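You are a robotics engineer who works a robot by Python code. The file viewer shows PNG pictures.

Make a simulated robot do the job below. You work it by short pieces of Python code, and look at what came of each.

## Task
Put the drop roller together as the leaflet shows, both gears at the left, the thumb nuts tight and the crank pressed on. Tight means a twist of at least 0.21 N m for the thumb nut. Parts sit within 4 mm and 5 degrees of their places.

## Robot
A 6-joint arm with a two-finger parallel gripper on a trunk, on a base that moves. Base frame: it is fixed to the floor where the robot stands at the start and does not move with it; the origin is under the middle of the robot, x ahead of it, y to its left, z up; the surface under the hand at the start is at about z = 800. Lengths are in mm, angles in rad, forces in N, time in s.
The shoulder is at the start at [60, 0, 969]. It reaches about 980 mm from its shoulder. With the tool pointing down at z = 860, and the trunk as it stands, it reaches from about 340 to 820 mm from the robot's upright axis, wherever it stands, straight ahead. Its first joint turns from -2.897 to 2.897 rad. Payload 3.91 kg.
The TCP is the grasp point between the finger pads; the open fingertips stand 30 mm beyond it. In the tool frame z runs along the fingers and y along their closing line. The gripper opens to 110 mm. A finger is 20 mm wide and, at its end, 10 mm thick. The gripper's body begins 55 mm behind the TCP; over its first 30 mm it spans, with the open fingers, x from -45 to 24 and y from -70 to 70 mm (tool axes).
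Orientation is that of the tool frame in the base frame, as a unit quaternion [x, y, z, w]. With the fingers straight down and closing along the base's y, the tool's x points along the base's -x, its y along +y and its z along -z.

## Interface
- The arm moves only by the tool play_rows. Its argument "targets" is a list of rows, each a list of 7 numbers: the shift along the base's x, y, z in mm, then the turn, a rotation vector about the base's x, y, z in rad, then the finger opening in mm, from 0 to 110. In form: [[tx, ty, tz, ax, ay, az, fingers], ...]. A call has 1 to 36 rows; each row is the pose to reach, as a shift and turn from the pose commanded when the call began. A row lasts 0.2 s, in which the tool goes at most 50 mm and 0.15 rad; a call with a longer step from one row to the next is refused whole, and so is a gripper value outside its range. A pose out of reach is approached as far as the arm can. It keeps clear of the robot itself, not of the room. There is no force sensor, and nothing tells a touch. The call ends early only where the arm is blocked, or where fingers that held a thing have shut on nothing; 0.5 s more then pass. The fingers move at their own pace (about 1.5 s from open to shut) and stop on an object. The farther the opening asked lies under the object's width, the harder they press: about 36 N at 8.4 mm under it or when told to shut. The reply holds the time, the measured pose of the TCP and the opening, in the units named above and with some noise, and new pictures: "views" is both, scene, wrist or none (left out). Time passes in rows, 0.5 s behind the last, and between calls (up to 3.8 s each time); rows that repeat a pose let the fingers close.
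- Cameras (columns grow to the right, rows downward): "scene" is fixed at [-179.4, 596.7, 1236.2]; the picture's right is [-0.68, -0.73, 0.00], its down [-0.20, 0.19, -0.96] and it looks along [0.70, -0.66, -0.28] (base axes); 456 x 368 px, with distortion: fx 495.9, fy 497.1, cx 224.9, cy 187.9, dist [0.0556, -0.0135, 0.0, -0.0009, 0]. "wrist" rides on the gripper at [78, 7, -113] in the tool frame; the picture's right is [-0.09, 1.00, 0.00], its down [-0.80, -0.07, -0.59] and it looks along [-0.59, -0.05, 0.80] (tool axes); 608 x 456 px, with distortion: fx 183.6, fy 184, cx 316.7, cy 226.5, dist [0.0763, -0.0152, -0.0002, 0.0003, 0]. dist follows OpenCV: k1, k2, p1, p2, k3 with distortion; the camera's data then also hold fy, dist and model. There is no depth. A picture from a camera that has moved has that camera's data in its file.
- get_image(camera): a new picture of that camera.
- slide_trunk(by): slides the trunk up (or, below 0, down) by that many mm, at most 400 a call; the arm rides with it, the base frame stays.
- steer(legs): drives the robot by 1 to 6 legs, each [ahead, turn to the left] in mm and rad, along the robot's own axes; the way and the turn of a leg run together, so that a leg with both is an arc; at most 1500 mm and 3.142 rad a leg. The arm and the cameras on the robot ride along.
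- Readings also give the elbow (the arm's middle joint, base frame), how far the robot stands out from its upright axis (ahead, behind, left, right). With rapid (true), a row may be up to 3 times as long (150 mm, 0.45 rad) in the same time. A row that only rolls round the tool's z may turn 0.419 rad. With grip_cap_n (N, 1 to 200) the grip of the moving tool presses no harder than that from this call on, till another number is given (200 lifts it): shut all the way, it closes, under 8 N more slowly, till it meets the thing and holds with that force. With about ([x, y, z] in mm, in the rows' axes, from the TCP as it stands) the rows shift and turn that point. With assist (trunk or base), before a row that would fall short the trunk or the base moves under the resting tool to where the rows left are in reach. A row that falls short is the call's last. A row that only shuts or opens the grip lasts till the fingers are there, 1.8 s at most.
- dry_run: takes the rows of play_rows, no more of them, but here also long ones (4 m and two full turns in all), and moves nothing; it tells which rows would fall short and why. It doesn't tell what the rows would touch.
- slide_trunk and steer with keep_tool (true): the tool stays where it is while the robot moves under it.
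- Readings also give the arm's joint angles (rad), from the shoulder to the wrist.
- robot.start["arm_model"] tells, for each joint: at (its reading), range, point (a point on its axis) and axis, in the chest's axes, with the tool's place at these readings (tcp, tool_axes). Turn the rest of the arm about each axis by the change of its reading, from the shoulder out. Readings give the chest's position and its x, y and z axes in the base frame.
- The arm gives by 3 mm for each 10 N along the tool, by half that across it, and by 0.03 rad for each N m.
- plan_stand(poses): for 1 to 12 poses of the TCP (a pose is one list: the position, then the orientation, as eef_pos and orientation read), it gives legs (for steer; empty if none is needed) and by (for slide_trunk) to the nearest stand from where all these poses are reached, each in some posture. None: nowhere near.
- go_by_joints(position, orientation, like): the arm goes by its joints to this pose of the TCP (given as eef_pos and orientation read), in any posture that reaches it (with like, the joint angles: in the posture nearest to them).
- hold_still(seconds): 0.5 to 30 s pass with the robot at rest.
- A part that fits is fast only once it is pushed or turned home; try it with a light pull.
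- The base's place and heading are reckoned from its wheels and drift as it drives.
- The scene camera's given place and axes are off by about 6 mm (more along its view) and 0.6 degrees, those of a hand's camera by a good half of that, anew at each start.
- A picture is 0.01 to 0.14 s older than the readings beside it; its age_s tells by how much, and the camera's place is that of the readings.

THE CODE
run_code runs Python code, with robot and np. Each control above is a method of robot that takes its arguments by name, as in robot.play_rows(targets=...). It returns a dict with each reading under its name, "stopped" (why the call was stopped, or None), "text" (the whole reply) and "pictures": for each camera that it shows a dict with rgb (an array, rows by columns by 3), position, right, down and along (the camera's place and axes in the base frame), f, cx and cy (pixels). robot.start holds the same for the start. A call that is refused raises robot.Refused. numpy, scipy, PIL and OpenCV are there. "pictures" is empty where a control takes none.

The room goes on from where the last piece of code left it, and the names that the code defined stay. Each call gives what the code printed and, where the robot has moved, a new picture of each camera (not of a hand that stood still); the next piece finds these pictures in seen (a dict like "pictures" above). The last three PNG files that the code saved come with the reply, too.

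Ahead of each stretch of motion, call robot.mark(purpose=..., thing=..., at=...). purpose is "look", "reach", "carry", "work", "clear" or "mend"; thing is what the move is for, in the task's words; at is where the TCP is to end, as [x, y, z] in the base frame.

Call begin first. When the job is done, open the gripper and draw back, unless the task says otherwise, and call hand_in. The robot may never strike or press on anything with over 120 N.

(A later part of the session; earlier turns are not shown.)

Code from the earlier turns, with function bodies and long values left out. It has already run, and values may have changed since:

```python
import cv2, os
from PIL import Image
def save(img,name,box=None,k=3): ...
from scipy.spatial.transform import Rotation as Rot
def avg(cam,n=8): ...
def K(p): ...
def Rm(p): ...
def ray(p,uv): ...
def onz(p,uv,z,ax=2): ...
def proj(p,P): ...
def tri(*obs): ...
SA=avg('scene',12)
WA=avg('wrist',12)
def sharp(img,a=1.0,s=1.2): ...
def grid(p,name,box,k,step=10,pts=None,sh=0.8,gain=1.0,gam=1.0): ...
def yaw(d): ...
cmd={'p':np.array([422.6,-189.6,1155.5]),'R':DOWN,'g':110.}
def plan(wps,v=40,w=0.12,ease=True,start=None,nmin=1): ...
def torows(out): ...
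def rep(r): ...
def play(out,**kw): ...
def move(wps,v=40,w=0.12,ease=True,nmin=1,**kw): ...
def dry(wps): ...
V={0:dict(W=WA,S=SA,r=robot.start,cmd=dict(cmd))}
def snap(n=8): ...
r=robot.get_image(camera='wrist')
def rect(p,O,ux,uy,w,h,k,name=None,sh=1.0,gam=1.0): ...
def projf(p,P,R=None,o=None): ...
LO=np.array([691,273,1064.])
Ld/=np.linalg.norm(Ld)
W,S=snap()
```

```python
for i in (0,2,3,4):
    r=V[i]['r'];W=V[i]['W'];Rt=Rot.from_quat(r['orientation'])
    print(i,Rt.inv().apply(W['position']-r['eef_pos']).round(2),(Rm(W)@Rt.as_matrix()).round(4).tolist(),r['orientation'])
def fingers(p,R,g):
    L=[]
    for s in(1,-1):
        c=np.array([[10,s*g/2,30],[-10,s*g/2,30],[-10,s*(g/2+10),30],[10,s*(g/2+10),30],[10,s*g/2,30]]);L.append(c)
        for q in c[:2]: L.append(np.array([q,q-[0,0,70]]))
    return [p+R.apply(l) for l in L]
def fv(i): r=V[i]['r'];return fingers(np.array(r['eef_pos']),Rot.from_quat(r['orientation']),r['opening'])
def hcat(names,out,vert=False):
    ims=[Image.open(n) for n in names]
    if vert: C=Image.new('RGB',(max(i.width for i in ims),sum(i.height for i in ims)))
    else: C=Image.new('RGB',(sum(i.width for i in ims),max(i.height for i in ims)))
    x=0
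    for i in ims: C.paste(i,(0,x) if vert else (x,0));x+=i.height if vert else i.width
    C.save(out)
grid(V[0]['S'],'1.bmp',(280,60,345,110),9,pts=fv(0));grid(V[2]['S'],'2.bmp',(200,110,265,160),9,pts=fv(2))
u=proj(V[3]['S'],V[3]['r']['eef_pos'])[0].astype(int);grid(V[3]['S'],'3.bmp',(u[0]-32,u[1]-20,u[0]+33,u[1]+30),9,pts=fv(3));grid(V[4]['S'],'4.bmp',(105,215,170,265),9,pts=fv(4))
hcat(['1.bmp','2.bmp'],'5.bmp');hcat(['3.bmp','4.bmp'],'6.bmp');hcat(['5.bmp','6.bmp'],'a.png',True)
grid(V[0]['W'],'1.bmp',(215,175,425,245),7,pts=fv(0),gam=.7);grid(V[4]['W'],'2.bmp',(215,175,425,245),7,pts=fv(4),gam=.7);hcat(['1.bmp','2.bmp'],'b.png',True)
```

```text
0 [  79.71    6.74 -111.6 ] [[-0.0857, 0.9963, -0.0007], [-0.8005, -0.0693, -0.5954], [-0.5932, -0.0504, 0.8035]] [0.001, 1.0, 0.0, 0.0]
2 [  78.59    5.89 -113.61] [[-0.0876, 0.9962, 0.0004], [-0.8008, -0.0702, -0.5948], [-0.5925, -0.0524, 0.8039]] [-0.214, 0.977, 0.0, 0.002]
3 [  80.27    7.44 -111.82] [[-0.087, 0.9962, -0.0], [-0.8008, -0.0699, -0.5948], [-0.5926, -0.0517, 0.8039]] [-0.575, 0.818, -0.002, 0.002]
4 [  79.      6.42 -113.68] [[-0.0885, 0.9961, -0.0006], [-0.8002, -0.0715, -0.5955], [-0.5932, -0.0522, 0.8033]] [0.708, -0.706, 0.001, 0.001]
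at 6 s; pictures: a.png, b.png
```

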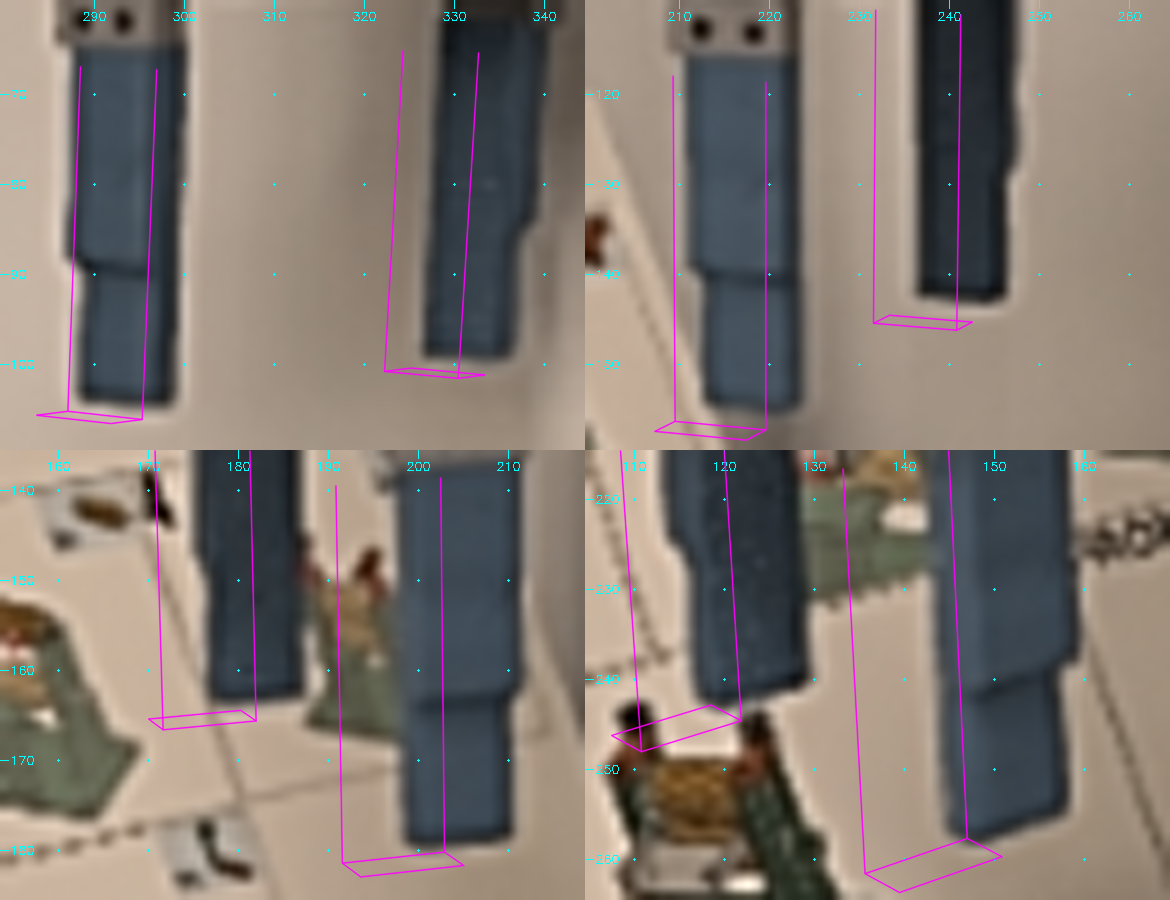

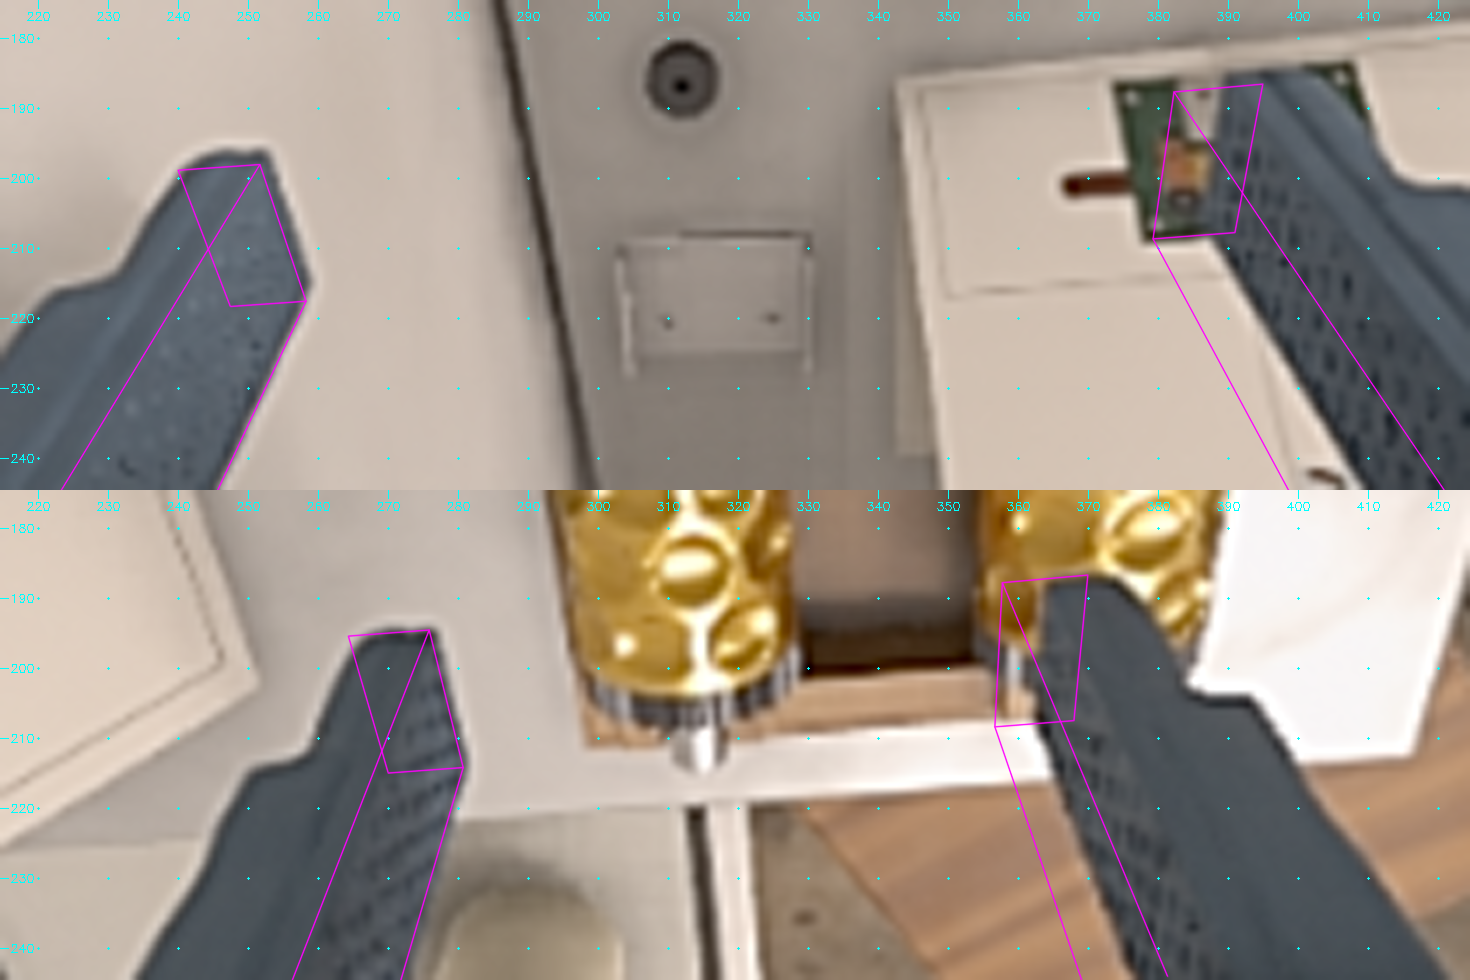

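```python
from scipy.optimize import least_squares
M0=np.array([79.4,6.6,-112.7])
RM0=Rot.from_matrix(np.mean([Rm(V[i]['W'])@Rot.from_quat(V[i]['r']['orientation']).as_matrix() for i in(2,3,4)],0)).as_matrix() # cam<-tool
def toolpose(W):
    Rt=Rm(W).T@RM0;return W['position']-Rt@M0,Rt
OB={}
def add(v,**kw):
    for k,uv in kw.items(): OB[(v,k)]=(np.array(uv[:2],float),uv[2] if len(uv)>2 else 0.35)
add(2,boltFR=(351.3,40.7,.25),boltBR=(323.2,126,.25),tpR=(410.8,48.9),tpL=(446.3,67.8),pinR=(370.8,98.6),pinL=(463.4,139.4),studR=(352.6,144.8),studL=(440,178),shFR=(409,28,.6),shFL=(458.5,56,.6),
 RF_of=(369.5,80.5),RF_if=(382,87),RF_ib=(370,114),RF_ob=(357.5,108.3),RR_of=(349.7,127.3),RR_if=(361.5,132.3),RR_ib=(352,152.7),RR_ob=(341,148.5),
 LF_if=(461.3,124),LF_of=(472.7,129),LF_ob=(455.7,150.5),LF_ib=(445,146),LR_if=(433.5,161),LR_of=(443.5,165),LR_ob=(430,181.7),LR_ib=(421,178),rackFR=(479.5,74.7,.6),nut1=(203,39.7),nut2=(215,126.7))
add(3,boltFL=(387.7,132.4,.25),tpR=(398.7,48.3),tpL=(404.8,102.7),pinR=(344.3,23.3),pinL=(377.8,166.2),studR=(293,55.3),studL=(343.3,186.3),shFR=(409,28.5,.6),shFL=(416,105,.6),
 RF_if=(361,29),RF_ib=(332.2,49),RF_ob=(325.5,21.5),RR_of=(306.5,37),RR_if=(314,61.5),RR_ib=(289,78),LF_if=(384.5,153.7),LF_of=(388.3,165.3),LF_ob=(367.8,174.3),LF_ib=(364,163),LR_if=(349.5,169.7),LR_ib=(330.5,177.5),LR_ob=(334.5,187.5),rackFR=(409.3,153.3),handle=(452.2,73.3))
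add(4,boltBL=(264,29.3,.25),boltFL=(380.3,14.3,.25),rackFR=(399.7,86.8),rackBR=(279.7,100.7),rackBL=(298.3,211.3))
add(0,boltFR=(392,95.2,.25),boltBR=(383.7,153.3,.25),tpR=(449.8,94.4),tpL=(482.4,89.8),pinR=(436.2,142),studR=(431.5,171.5),studL=(509.7,163.2),shFR=(443,84,.6),shFL=(489.5,77.3,.6),
 RF_of=(430.5,132.7),RF_if=(441.3,131.5),RF_ib=(436.3,148.7),RF_ob=(426.2,149.7),RR_of=(422.8,160.7),RR_if=(432,159.7),RR_ob=(419.7,173.7),
 LF_if=(512.3,122.7),LF_of=(522.5,122),LF_ob=(514.5,139.3),LF_ib=(504.5,140),LR_if=(498,151.7),LR_of=(507.5,151),LR_ob=(500.5,166),LR_ib=(491.7,166.7),rackFR=(512,57,.6),rackFL=(605.7,45.5,.6),handle=(485,27.6),nut1=(300.6,144.2),nut2=(311.9,186.6))
add('S',boltBL=(182.3,280.5),boltFL=(220.7,301.6),boltFR=(277.6,274.9),rackFR=(209,325),rackFL=(128,366),rackBL=(82,328),studL=(194.7,194,.5),studR=(237,182.5,.5),pinL=(209,204.8,.5),pinR=(251.2,192.5,.5),tpL=(241,238,.5),tpR=(259,231.5,.5),handle=(267.7,279,.6),nut1=(310.3,238.3,.5),nut2=(271.7,228,.5),shFL=(242.5,246.3,.7),shFR=(268,237,.7))
FS=[]
for i,s,du,dv in[(0,1,4.0,-1.6),(0,-1,3.7,-1.9),(2,1,4.6,-2.9),(2,-1,4.3,-2.7),(3,-1,5.8,-2.9),(3,1,6.1,-3.0),(4,-1,8.4,-4.5),(4,1,8.4,-4.9)]:
    r=V[i]['r'];q=np.array([0,s*(r['opening']/2+5),30]);FS.append((i,q,proj(V[i]['S'],r['eef_pos']+Rot.from_quat(r['orientation']).apply(q))[0]+[du,dv]))
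FW=[(109.7,-1,1,(252.6,196)),(109.7,-1,-1,(259,215)),(109.7,1,1,(389.6,184.8)),(109.7,1,-1,(386.8,206.5)),(69.7,-1,1,(276.8,194.2)),(69.7,-1,-1,(281.3,213.3)),(69.7,1,1,(363.7,187.2)),(69.7,1,-1,(362.3,207.3))]
def BA(sp=0.7,sr=0.001,verbose=True):
    views=sorted({v for v,k in OB if v!='S'}|{f[0] for f in FS});names=[k for k in dict.fromkeys(k for v,k in OB) if sum(kk==k for v,kk in OB)>=2]
    pic=lambda v: SA if v=='S' else V[v]['W']
    X0=[PT[k] if k in PT else tri(*[(pic(v),OB[v,kk][0]) for v,kk in OB if kk==k])[0] for k in names]
    TP={v:toolpose(V[v]['W']) for v in views};RS=Rm(SA);nv=len(views)
    per={v:([names.index(k) for vv,k in OB if vv==v and k in names],np.array([OB[vv,k][0] for vv,k in OB if vv==v and k in names]),np.array([OB[vv,k][1] for vv,k in OB if vv==v and k in names])) for v in views+['S']}
    def unpack(x):
        m=M0+x[:3];Rc=Rot.from_rotvec(x[3:6]).as_matrix()@RM0;so=SA['position']+x[6:9];sR=Rot.from_rotvec(x[9:12]).as_matrix()@RS
        d=x[15:15+6*nv].reshape(-1,6);T={v:(TP[v][0]+d[j,:3],Rot.from_rotvec(d[j,3:]).as_matrix()@TP[v][1]) for j,v in enumerate(views)}
        return m,Rc,so,sR,d,T,x[15+6*nv:].reshape(-1,3)
    def res(x,det=False):
        m,Rc,so,sR,d,T,X=unpack(x);out={}
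        for v,(ix,uv,sg) in per.items():
            if not len(ix): continue
            q=projf(SA,X[ix],sR,so) if v=='S' else projf(WA,X[ix],Rc@T[v][1].T,T[v][0]+T[v][1]@m)
            out[v]=(q-uv)/sg[:,None]
        out['FS']=np.array([(projf(SA,T[i][0]+T[i][1]@(q+[0,0,x[14]]),sR,so)[0]-uv)/.35 for i,q,uv in FS])
        out['FW']=np.array([(projf(WA,[sx*(10+x[13]),s*(g/2+x[12]),30+x[14]],Rc,m)[0]-uv)/.5 for g,s,sx,uv in FW])
        out['pr']=np.r_[x[:3]/2.5,x[3:6]/.006,x[6:9]/6,x[9:12]/.01,x[12]/2,x[13]/1,x[14]/1,(d/([sp]*3+[sr]*3)).ravel()]
        return out if det else np.concatenate([o.ravel() for o in out.values()])
    sol=least_squares(res,np.r_[np.zeros(15+6*nv),np.ravel(X0)],loss='soft_l1',f_scale=2,x_scale='jac')
    x=sol.x;m,Rc,so,sR,d,T,X=unpack(x);sd=np.sqrt(np.diag(np.linalg.inv(sol.jac.T@sol.jac)))
    CAL.update(m=m,Rc=Rc,so=so,sR=sR,T=T,fing=x[12:15]);PT.update(zip(names,X))
    print('cost',sol.cost,len(sol.fun),len(x));print('x',x[:15].round(4),'\nsd',sd[:15].round(4))
    for j,v in enumerate(views): print(v,'d',d[j,:3].round(2),d[j,3:].round(4),'vs reading',(T[v][0]-V[v]['r']['eef_pos']).round(2),'vs cmd',(T[v][0]-V[v]['cmd']['p']).round(2))
    o=res(x,True)
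    for v in per:
        if v in o: print(v,'rms',np.sqrt((o[v]**2).mean()).round(2),[(names[i],e.round(1).tolist()) for i,e in zip(per[v][0],o[v]) if abs(e).max()>2.2])
    print('FS',o['FS'].round(1).tolist(),'FW',o['FW'].round(1).tolist())
    if verbose:
        for k,p,s in zip(names,X,sd[15+6*nv:].reshape(-1,3)):
            if not k.startswith('_'): print(k,p.round(1),s.round(1))
CAL={};PT={}
np.set_printoptions(suppress=True,linewidth=200)
BA()
```

```text
cost 53.36599986948249 277 141
x [-3.1002 -3.4589  2.9104 -0.0003 -0.0019  0.0034 -8.1302 12.5197  6.2625  0.0083  0.0064 -0.0046  1.1665 -0.4554 -0.2389] 
sd [0.4839 0.3943 1.0718 0.0022 0.0021 0.0018 2.6984 2.2155 2.9944 0.003  0.0027 0.002  0.2376 0.1774 0.9561]
0 d [-0.43  0.01 -0.41] [-0.0002 -0.0004 -0.0003] vs reading [-0.68  0.38 -1.48] vs cmd [-0.48  0.38 -1.38]
2 d [-0.28  0.52 -0.31] [ 0.      0.0005 -0.0002] vs reading [0.73 0.15 0.58] vs cmd [-1.27 -1.95  0.68]
3 d [1.04 0.32 1.16] [0.0002 0.     0.0006] vs reading [-0.09 -0.23  0.25] vs cmd [-1.09  0.27  0.05]
4 d [-0.05 -1.23 -0.27] [-0.0002 -0.0001  0.0001] vs reading [ 0.13 -0.76  0.75] vs cmd [-1.57  0.64 -0.15]
0 rms 0.71 [('LF_of', [2.8, -0.1])]
2 rms 0.59 []
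3 rms 0.84 [('RR_of', [-3.8, 0.2]), ('RR_if', [-2.8, 0.2])]
4 rms 0.33 []
S rms 0.32 []
FS [[-0.1, 0.3], [-0.9, -0.0], [0.8, -0.2], [-0.0, -1.0], [0.3, 0.5], [-0.3, -0.0], [0.1, 0.3], [-0.8, -0.1]] FW [[0.4, -0.4], [0.2, 0.1], [0.1, 0.5], [-1.4, -1.3], [-0.4, -0.2], [-0.1, 0.4], [0.8, 0.1], [0.3, 0.7]]
boltFR [374.9 -42.2 815.8] [0.7 0.6 1.4]
boltBR [480.4 -42.2 816. ] [0.8 0.8 2.9]
tpR [376.9   8.3 917.5] [0.5 0.5 1.3]
tpL [376.9  52.6 916.9] [0.5 0.6 1.3]
pinR [425.8 -21.4 972.4] [0.5 0.5 1.2]
pinL [425.7  82.5 972.5] [0.5 0.7 1.3]
studR [464.1 -21.5 983. ] [0.5 0.5 1.3]
studL [463.7  83.  983. ] [0.5 0.7 1.3]
shFR [363.8  -0.3 908.2] [0.6 0.6 1.5]
shFL [363.9  61.7 908.4] [0.6 0.7 1.4]
RF_of [414.7 -27.3 962.6] [0.5 0.7 1.9]
RF_if [414.9 -14.7 965.4] [0.5 0.5 1.3]
RF_ib [436.7 -14.3 965.3] [0.5 0.5 1.4]
RF_ob [436.4 -28.4 966. ] [0.5 0.5 1.4]
RR_of [452.5 -28.  964.8] [0.5 0.5 1.5]
RR_if [452.6 -14.4 964.3] [0.5 0.5 1.5]
RR_ib [474.5 -14.  962.7] [0.5 0.5 1.8]
RR_ob [474.2 -27.7 964.4] [0.7 0.8 2.3]
LF_if [415.1  77.5 961.8] [0.5 0.8 1.5]
LF_of [415.1  89.1 964.6] [0.5 0.9 1.6]
LF_ob [436.4  89.6 964.8] [0.5 1.  1.7]
LF_ib [436.4  77.  963.4] [0.5 0.9 1.6]
LR_if [452.7  77.6 962.2] [0.5 0.9 1.7]
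LR_of [453.1  91.  962. ] [0.7 2.1 2.7]
LR_ob [473.9  88.6 965.7] [0.6 1.1 1.9]
LR_ib [473.6  75.8 965.9] [0.6 1.  1.8]
rackFR [344.6 156.  807.7] [0.7 0.8 1.4]
nut1 [ 444.4 -230.9  816.1] [0.9 1.1 1.9]
nut2 [ 546.9 -215.7  816.1] [1.1 1.2 2.1]
boltFL [375.  103.4 815.9] [0.6 0.7 1.4]
handle [308.3  58.3 866.8] [0.7 0.7 1.4]
boltBL [481.  103.4 816.2] [0.7 0.8 1.6]
rackBL [479.3 305.5 806.3] [0.9 1.1 1.5]
rackFL [344.2 305.4 808. ] [1.  1.1 1.4]
at 6 s; pictures: none, as the robot has not moved
```

```python
def tp(i):
    if i in CAL['T']: return CAL['T'][i]
    p,R=toolpose(V[i]['W']);return (p+np.array(V[i]['r']['eef_pos']))/2,R
def cw(i,pose=None):
    p=dict(V[i]['W']);t,R=pose or tp(i);Rc=CAL['Rc']@R.T;p.update(position=t+R@CAL['m'],right=Rc[0],down=Rc[1],along=Rc[2]);return p
def ct(i): return cw(i,(np.zeros(3),np.eye(3)))
def cs(i):
    p=dict(V[i]['S']);R=CAL['sR'];p.update(position=CAL['so'],right=R[0],down=R[1],along=R[2]);return p
def circ(c,ax,r,n=40):
    ax=np.array(ax,float);ax/=np.linalg.norm(ax);a=np.cross(ax,[.3,.5,.8]);a/=np.linalg.norm(a);b=np.cross(ax,a);t=np.linspace(0,2*np.pi,n+1)
    return np.array(c,float)+r*(np.outer(np.cos(t),a)+np.outer(np.sin(t),b))
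def cyl(p,a,b,r):
    a=np.array(a,float);b=np.array(b,float);ax=(b-a)/np.linalg.norm(b-a);d=p['position']-a;d=d-ax*(d@ax);D=np.linalg.norm(d);d/=D;n=np.cross(ax,d);c=min(r/D,1);s=np.sqrt(1-c*c)
    return [circ(a,ax,r),circ(b,ax,r)]+[np.linspace(a,b,8)+r*(c*d+k*s*n) for k in(1,-1)]
def linedist(p,uv,a,ax):
    o,d=ray(p,uv);n=np.cross(d,ax);return abs((o-a)@n)/np.linalg.norm(n)
ed={'L':[(cw(4),(288.3,140)),(cw(4),(296,192)),(cw(4),(325.5,136)),(cw(4),(328,190)),(cs(0),(130,287.7)),(cs(0),(140,312.6)),(cw(0),(540,111.7)),(cw(0),(540,134.7))],
'U':[(cw(4),(356.5,132)),(cw(4),(354,188)),(cw(4),(398.3,127)),(cw(4),(388,188)),(cs(0),(160,305.7)),(cs(0),(170,333.6)),(cw(0),(570,53.3)),(cw(0),(560,86))]}
for k,e in ed.items():
    s=least_squares(lambda x:[linedist(p,uv,np.array([x[0],0,x[1]]),np.array([0,1.,0]))-x[2] for p,uv in e],[448 if k=='L' else 375,833,20]);print(k,s.x.round(2),s.fun.round(2))
c4=cw(4)
for n,uv,z in[('Lend',(302,87.7),838),('collar1',(304,112.3),841),('collar2',(304,117.2),841),('body0',(306,137.5),852),('body1',(313,203.5),852),('gear',(313,208.3),853),('end',(314.3,214.3),838),('Uend',(380,104.5),833),('Ubody0',(381,130.3),852)]: print(n,onz(c4,uv,z).round(1))
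print('shaft',onz(c4,(297.3,100),833),onz(c4,(308.6,100),833),'collar',onz(c4,(295.3,114),833),onz(c4,(313,113),833))
```

```text
L [451.01 834.82  21.41] [-0.21  0.82  0.58  0.61  0.14  0.39 -1.53 -0.8 ]
U [371.15 833.4   22.03] [ 0.01 -0.35  0.04  0.44 -0.15  0.19 -0.58  0.41]
Lend [450.1 146.7 838. ]
collar1 [450.5 166.3 841. ]
collar2 [451.  170.5 841. ]
body0 [450.4 187.5 852. ]
body1 [450.5 267.7 852. ]
gear [451.1 274.6 853. ]
end [451.2 293.9 838. ]
Uend [370.5 167.5 833. ]
Ubody0 [371.6 187.9 852. ]
shaft [456.59996782 156.00063542 833.        ] [444.86721183 156.91117972 833.        ] collar [460.58015999 167.72492434 833.        ] [441.3499757  168.33221658 833.        ]
at 6 s; pictures: none, as the robot has not moved
```

```python
def roller(p,c,ax=(0,1,0),lower=True):
    c=np.array(c,float);ax=np.array(ax,float);f=lambda a,b,r: cyl(p,c+a*ax,c+b*ax,r)
    return f(-43,35,21.8)+f(35,43,23)+f(43,63,5.8)+(f(-84,-43,5.8)+f(-64.3,-60.3,9.5) if lower else f(-63,-43,5.8))
for n,p,box,k in[('a.png',cw(4),(270,75,410,225),7),('b.png',cs(4),(75,270,220,368),9)]:
    grid(p,n,box,k,pts=roller(p,[450.8,230.7,833.5])+roller(p,[371,230.7,833.5],lower=False),gam=.7)
rect(cw(4),LO+Ld*100+[4,4,0],[0,-1,0],Ld,220,200,5,'c.png');
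```

```text
at 6 s; pictures: a.png, b.png, c.png
```

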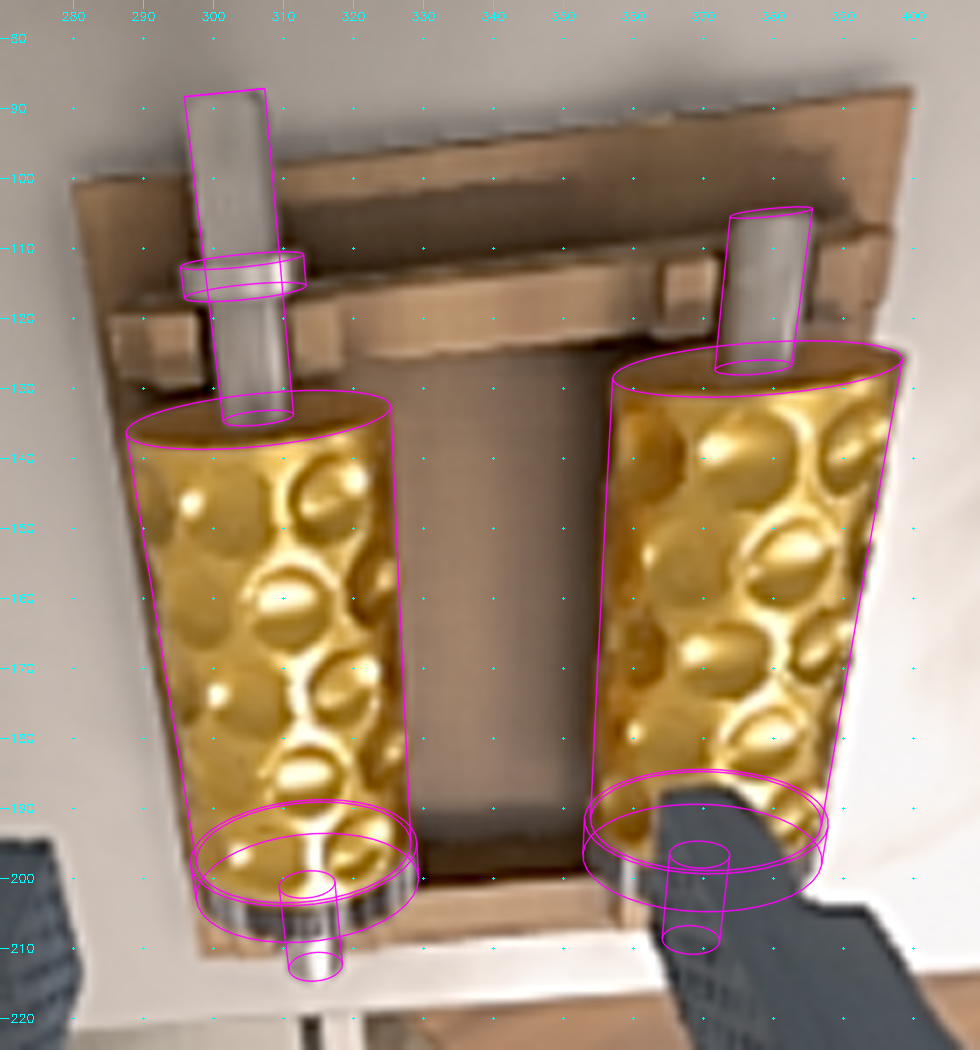

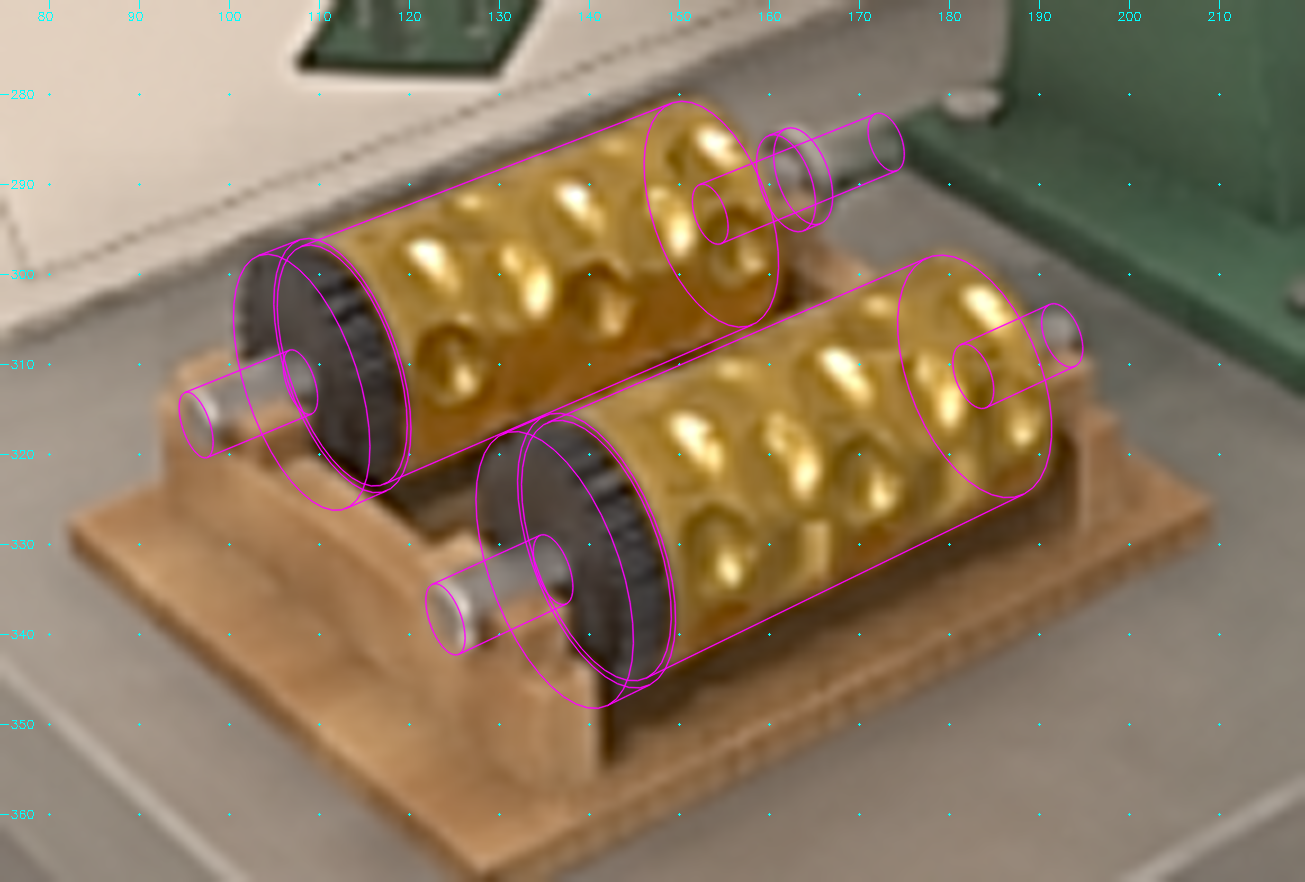

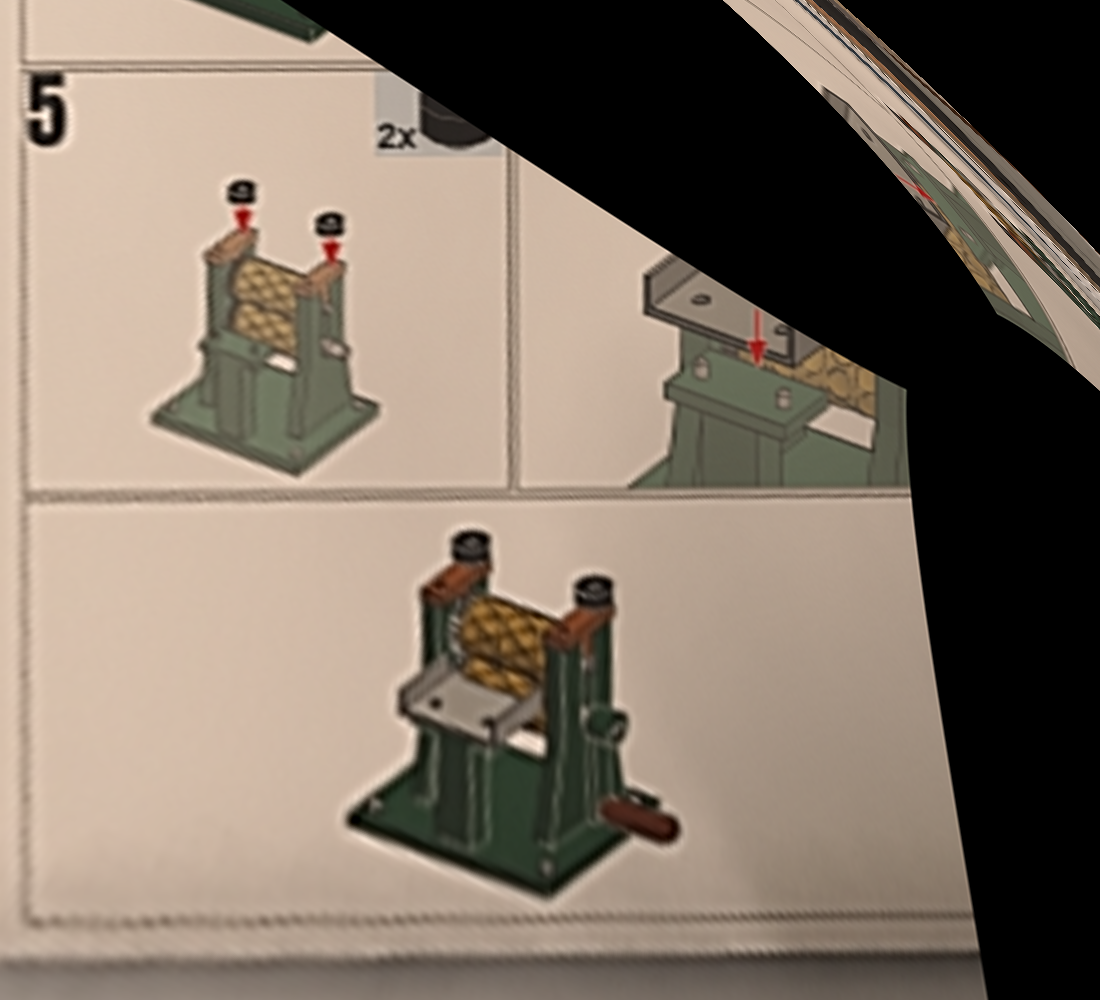

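```python
print('slot bottom',tri((cw(2),(407.8,143.8)),(cw(3),(342.5,149.5))),onz(cs(0),(197.7,246.7),89.5,1))
def grip(g,**kw): return play([(cmd['p'],cmd['R'],g)],**kw)
robot.mark(purpose='reach',thing='lower roller',at=[451,227,851.5])
move([([451.5,226.5,905],None,64),([451.5,226.5,851.5],None,64)],v=[35,25])
W,S=snap()
grid(cw(5),'a.png',(220,0,420,270),5,pts=roller(cw(5),[450.8,230.7,833.5]),gam=.7)
grid(cw(5),'b.png',(260,10,350,130),10,gam=.9)
```

```text
slot bottom (array([451.8,  76. , 888.5]), [[-0.0, 0.0], [0.0, -0.0]]) [450.53426878  89.5        889.01337551]
t 7.2 stop None pos [450.3, 226.3, 849.6] err [-1.2 -0.2 -1.9] rot [-0.003  0.003  0.003] open 64.3 q [-0.527, 0.407, 0.0, 2.068, -0.003, 0.67, -1.044] chest [0.5, 0.6, 969.6]
view 5
at 7 s; pictures: scene, wrist, a.png, b.png
```

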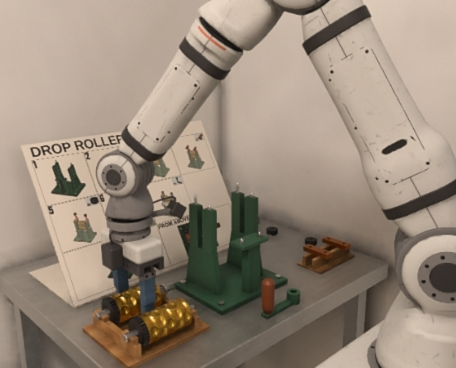

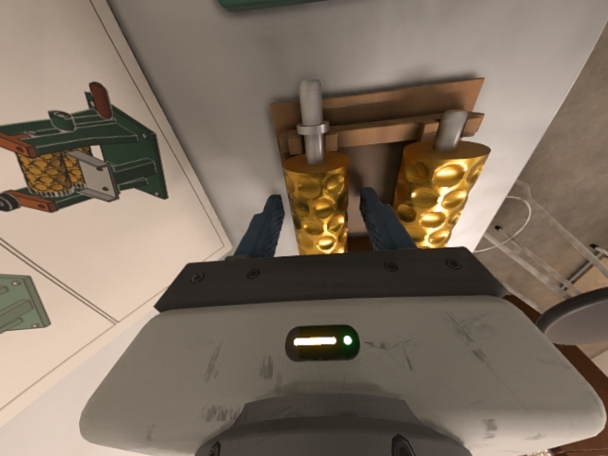

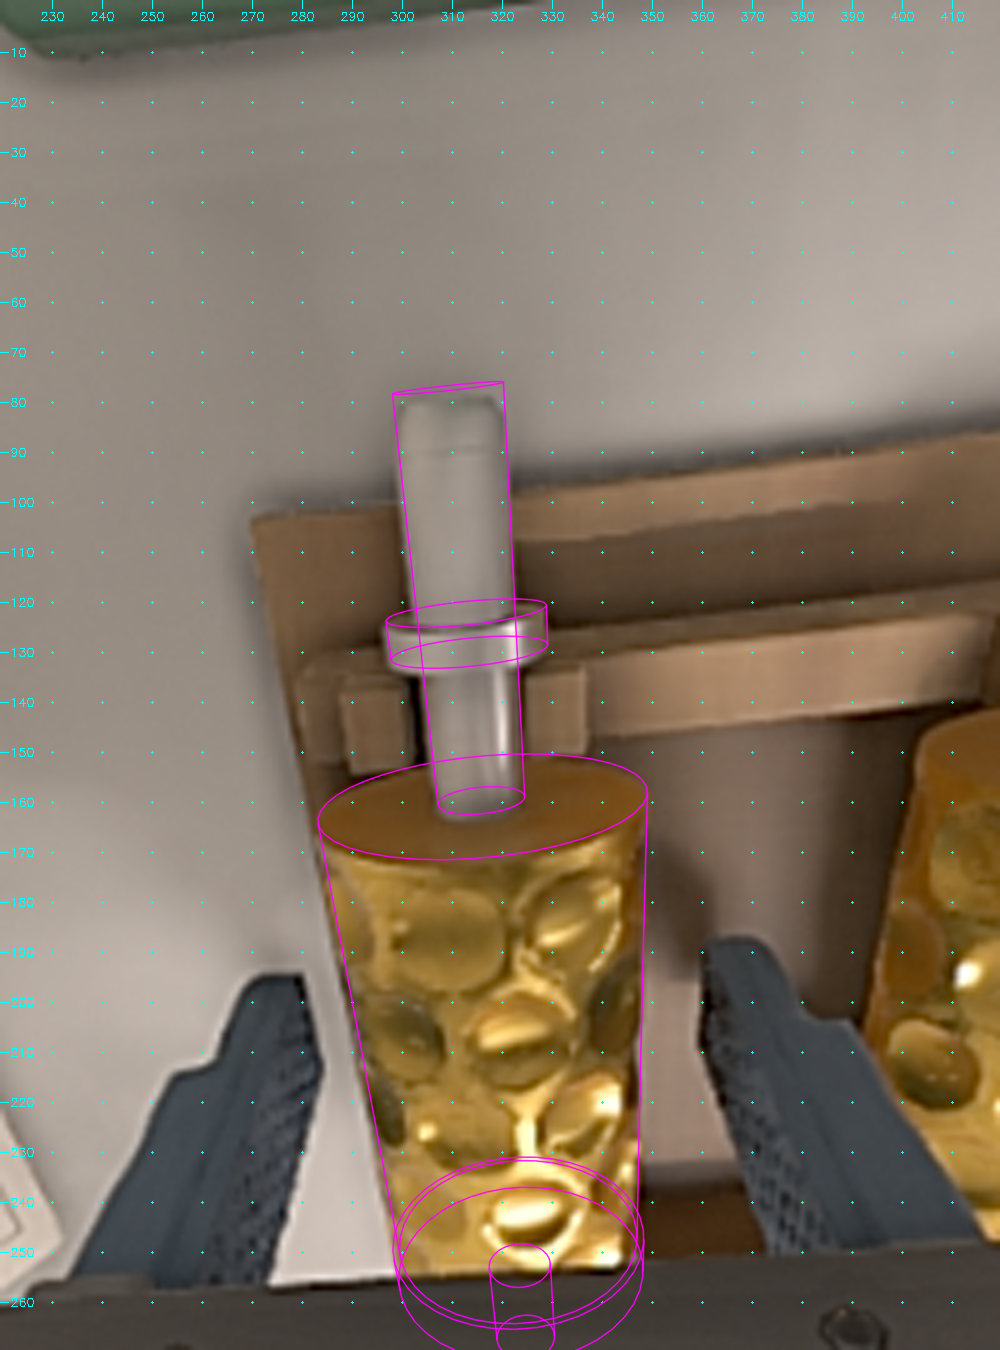

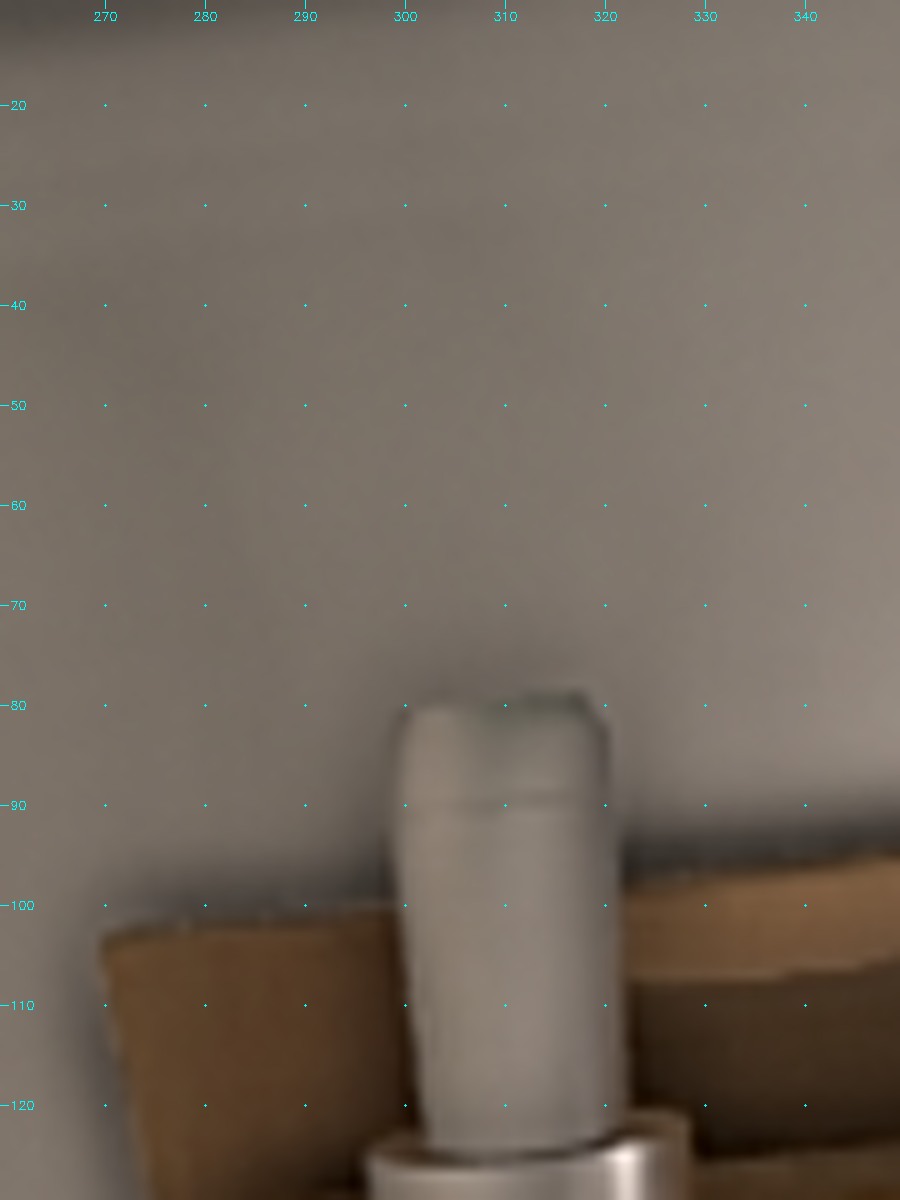

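```python
add(5,rackBR=(269.3,103))
grip(25)
robot.mark(purpose='carry',thing='lower roller',at=[444.5,26,912])
move([([451.5,226.5,900],None,None),([450,200,1020],None,None),([446,120,1045],None,None),([445.3,40,1043],None,None),([445.3,26,1014],None,None)],v=[25,40,35,35,20])
W,S=snap()
def inhand(i,c,ax=(-1,0,0),lower=True): p=ct(i);return roller(p,c,ax,lower)
def frame():
    L=[]
    for y0,y1 in((-28.3,-14.4),(75.8,89.6)):
        for x0,x1 in((414.8,436.5),(452.5,474.2)): L.append(np.array([[x0,y0,965],[x1,y0,965],[x1,y1,965],[x0,y1,965],[x0,y0,965]]))
    return L+[PT[k][None] for k in('pinL','pinR','studL','studR','tpL','tpR','boltFR','boltBR','boltFL','boltBL')]
grid(ct(6),'a.png',(220,50,420,270),5,pts=inhand(6,[-4.4,0,16.5]),gam=.7)
grid(cw(6),'b.png',(220,40,460,260),5,pts=frame(),gam=.7)
```

```text
t 7.9 stop None pos [451.9, 227.2, 850.2] err [ 0.4  0.7 -1.3] rot [-0.003  0.003  0.003] open 43.6 q [-0.525, 0.405, 0.0, 2.066, -0.003, 0.672, -1.044] chest [0.7, 0.5, 969.6]
t 10.9 stop None pos [445.5, 26.3, 1011.1] err [ 0.2  0.3 -2.9] rot [-0.001  0.001  0.003] open 43.4 q [-0.07, 0.019, 0.0, 2.072, -0.002, 1.051, -1.503] chest [1.0, 0.6, 969.6]
view 6
at 11 s; pictures: scene, wrist, a.png, b.png
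```

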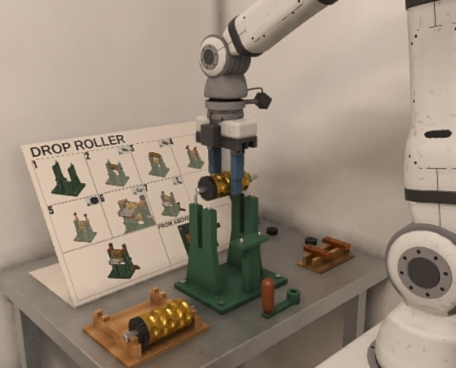

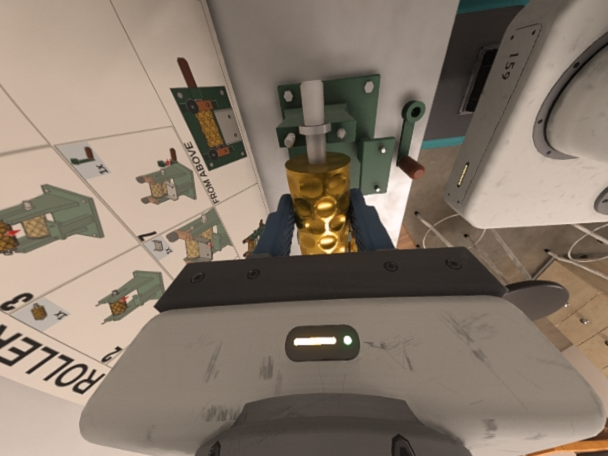

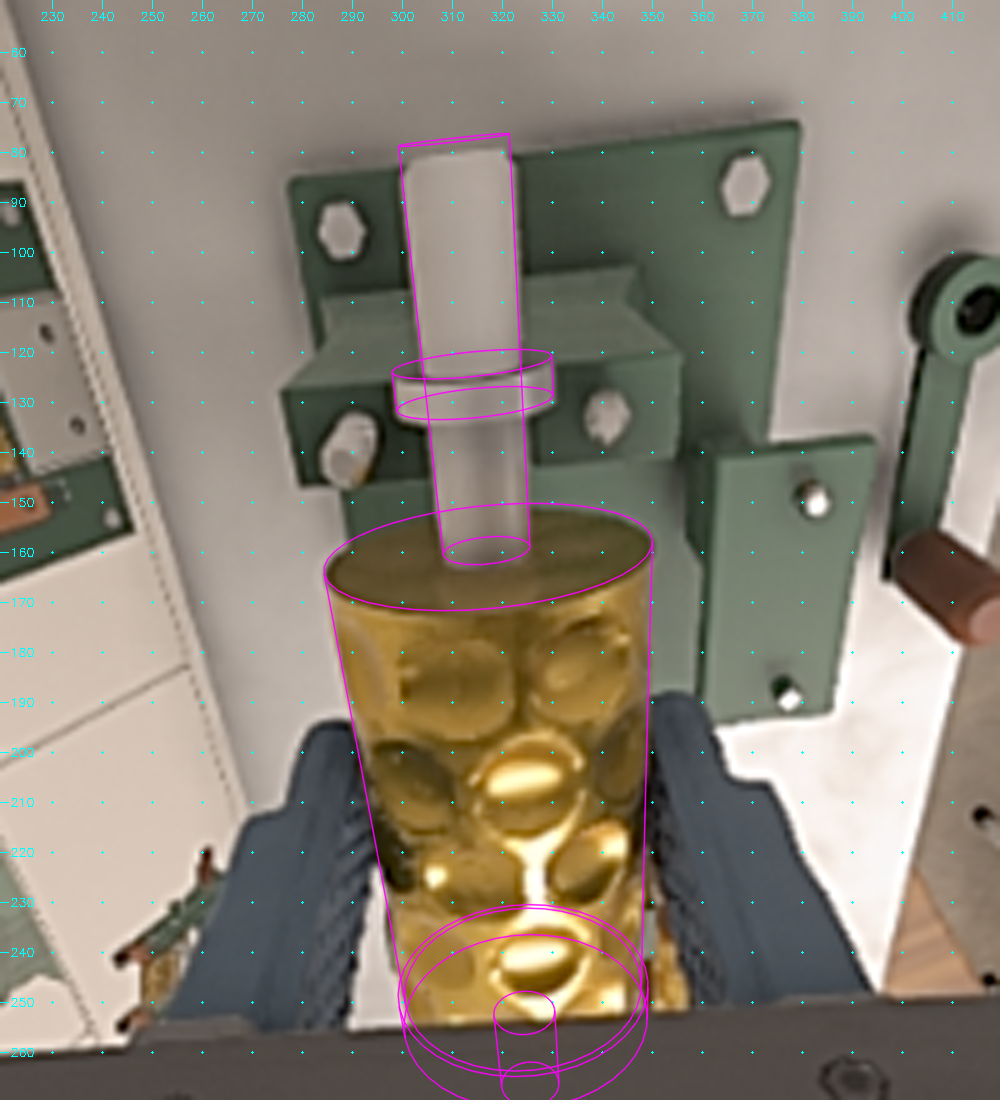

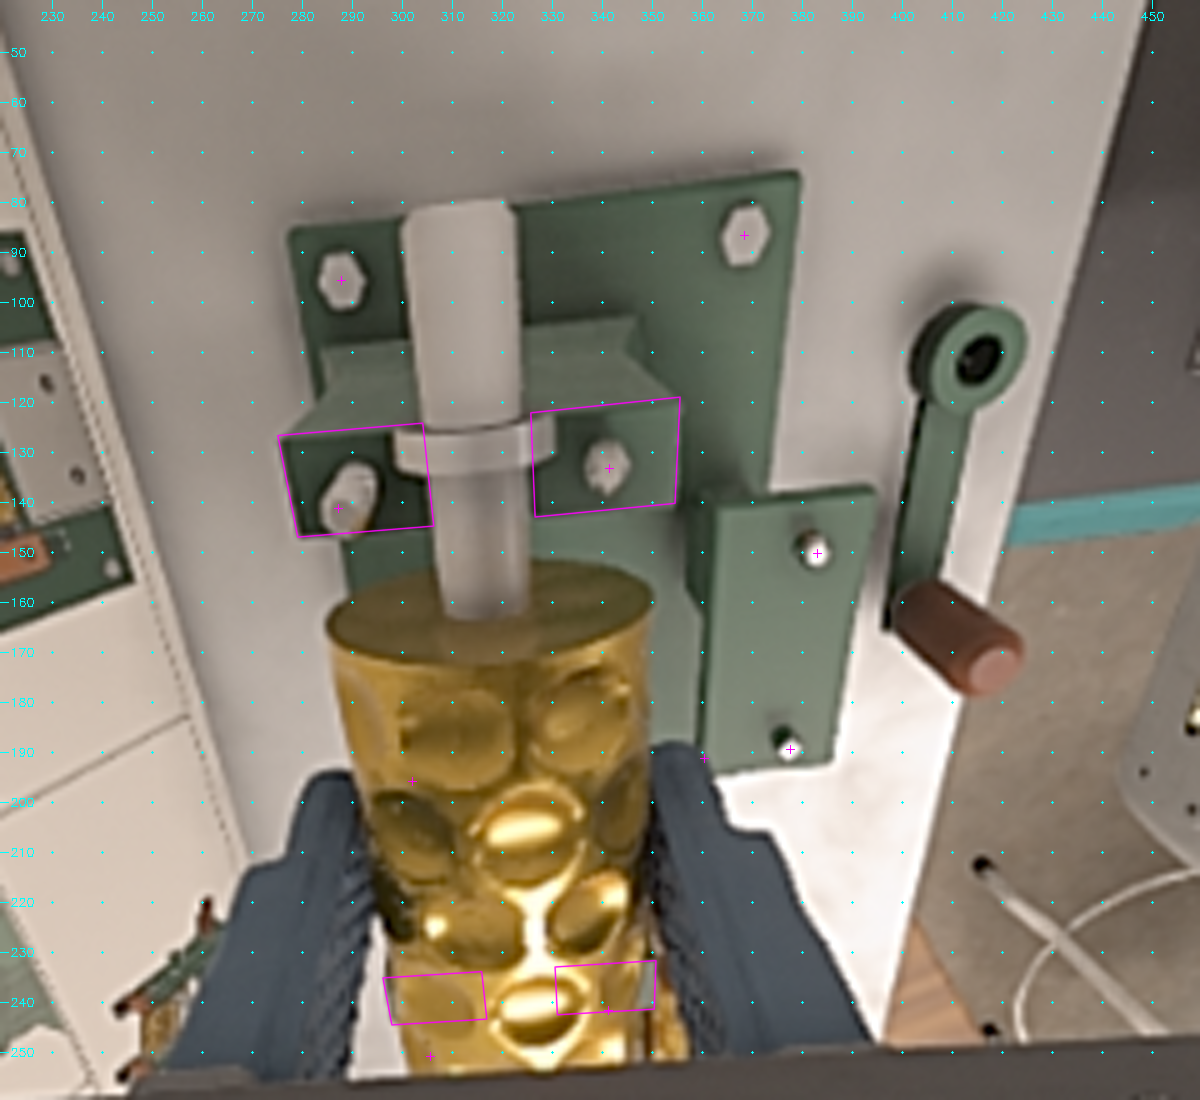

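```python
def pnp(i,sp=0.6,sr=0.001):
    CAL['T'].pop(i,None);t0,R0=tp(i);ks=[k for v,k in OB if v==i and k in PT]
    def f(x):
        R=Rot.from_rotvec(x[3:]).as_matrix()@R0;t=t0+x[:3]
        return np.r_[((projf(WA,np.array([PT[k] for k in ks]),CAL['Rc']@R.T,t+R@CAL['m'])-[OB[i,k][0] for k in ks])/np.array([OB[i,k][1] for k in ks])[:,None]).ravel(),x[:3]/sp,x[3:]/sr]
    s=least_squares(f,np.zeros(6));CAL['T'][i]=(t0+s.x[:3],Rot.from_rotvec(s.x[3:]).as_matrix()@R0);print('pnp',i,CAL['T'][i][0].round(2),'d',s.x.round(4),'cost',round(s.cost,1),'vs cmd',(CAL['T'][i][0]-V[i]['cmd']['p']).round(2));return CAL['T'][i]
add(6,boltBR=(288,95.6,.25),boltFR=(368.6,86.5,.25),studR=(288,142.3),pinR=(341.3,133.4),tpR=(383,150.2),tpL=(377.4,189.3),RR_ob=(275.7,127.5),RR_ib=(279.3,147),RF_of=(355.8,120),RF_if=(354.8,140.8),handle=(418,174))
t,R=pnp(6);c=t+R@[-4.7,0,16.5];print(c)
d=np.array([444.5,30.6])-c[:2];xy=cmd['p'][:2]+d;print(xy)
move([([*xy,990],yaw(89.9),None),([*xy,968],None,None)],v=12)
W,S=snap()
grid(cw(7),'a.png',(220,20,460,260),5,pts=frame(),gam=.7)
grid(cs(7),'b.png',(170,160,290,270),9,pts=frame(),gam=.7)
```

```text
pnp 6 [ 444.48   26.88 1011.62] d [ 0.1969 -0.2551  0.0014  0.0007  0.0004  0.0004] cost 10.8 vs cmd [-0.82  0.88 -2.38]
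[444.45049673  31.55933659 995.10890536]
[445.34950327  25.04066341]
t 12.8 stop None pos [445.2, 24.2, 967.1] err [-0.1 -0.8 -0.9] rot [-0.003  0.     0.005] open 43.4 q [-0.065, 0.072, 0.0, 2.147, -0.002, 0.923, -1.508] chest [0.5, 0.5, 969.4]
view 7
at 13 s; pictures: scene, wrist, a.png, b.png
```

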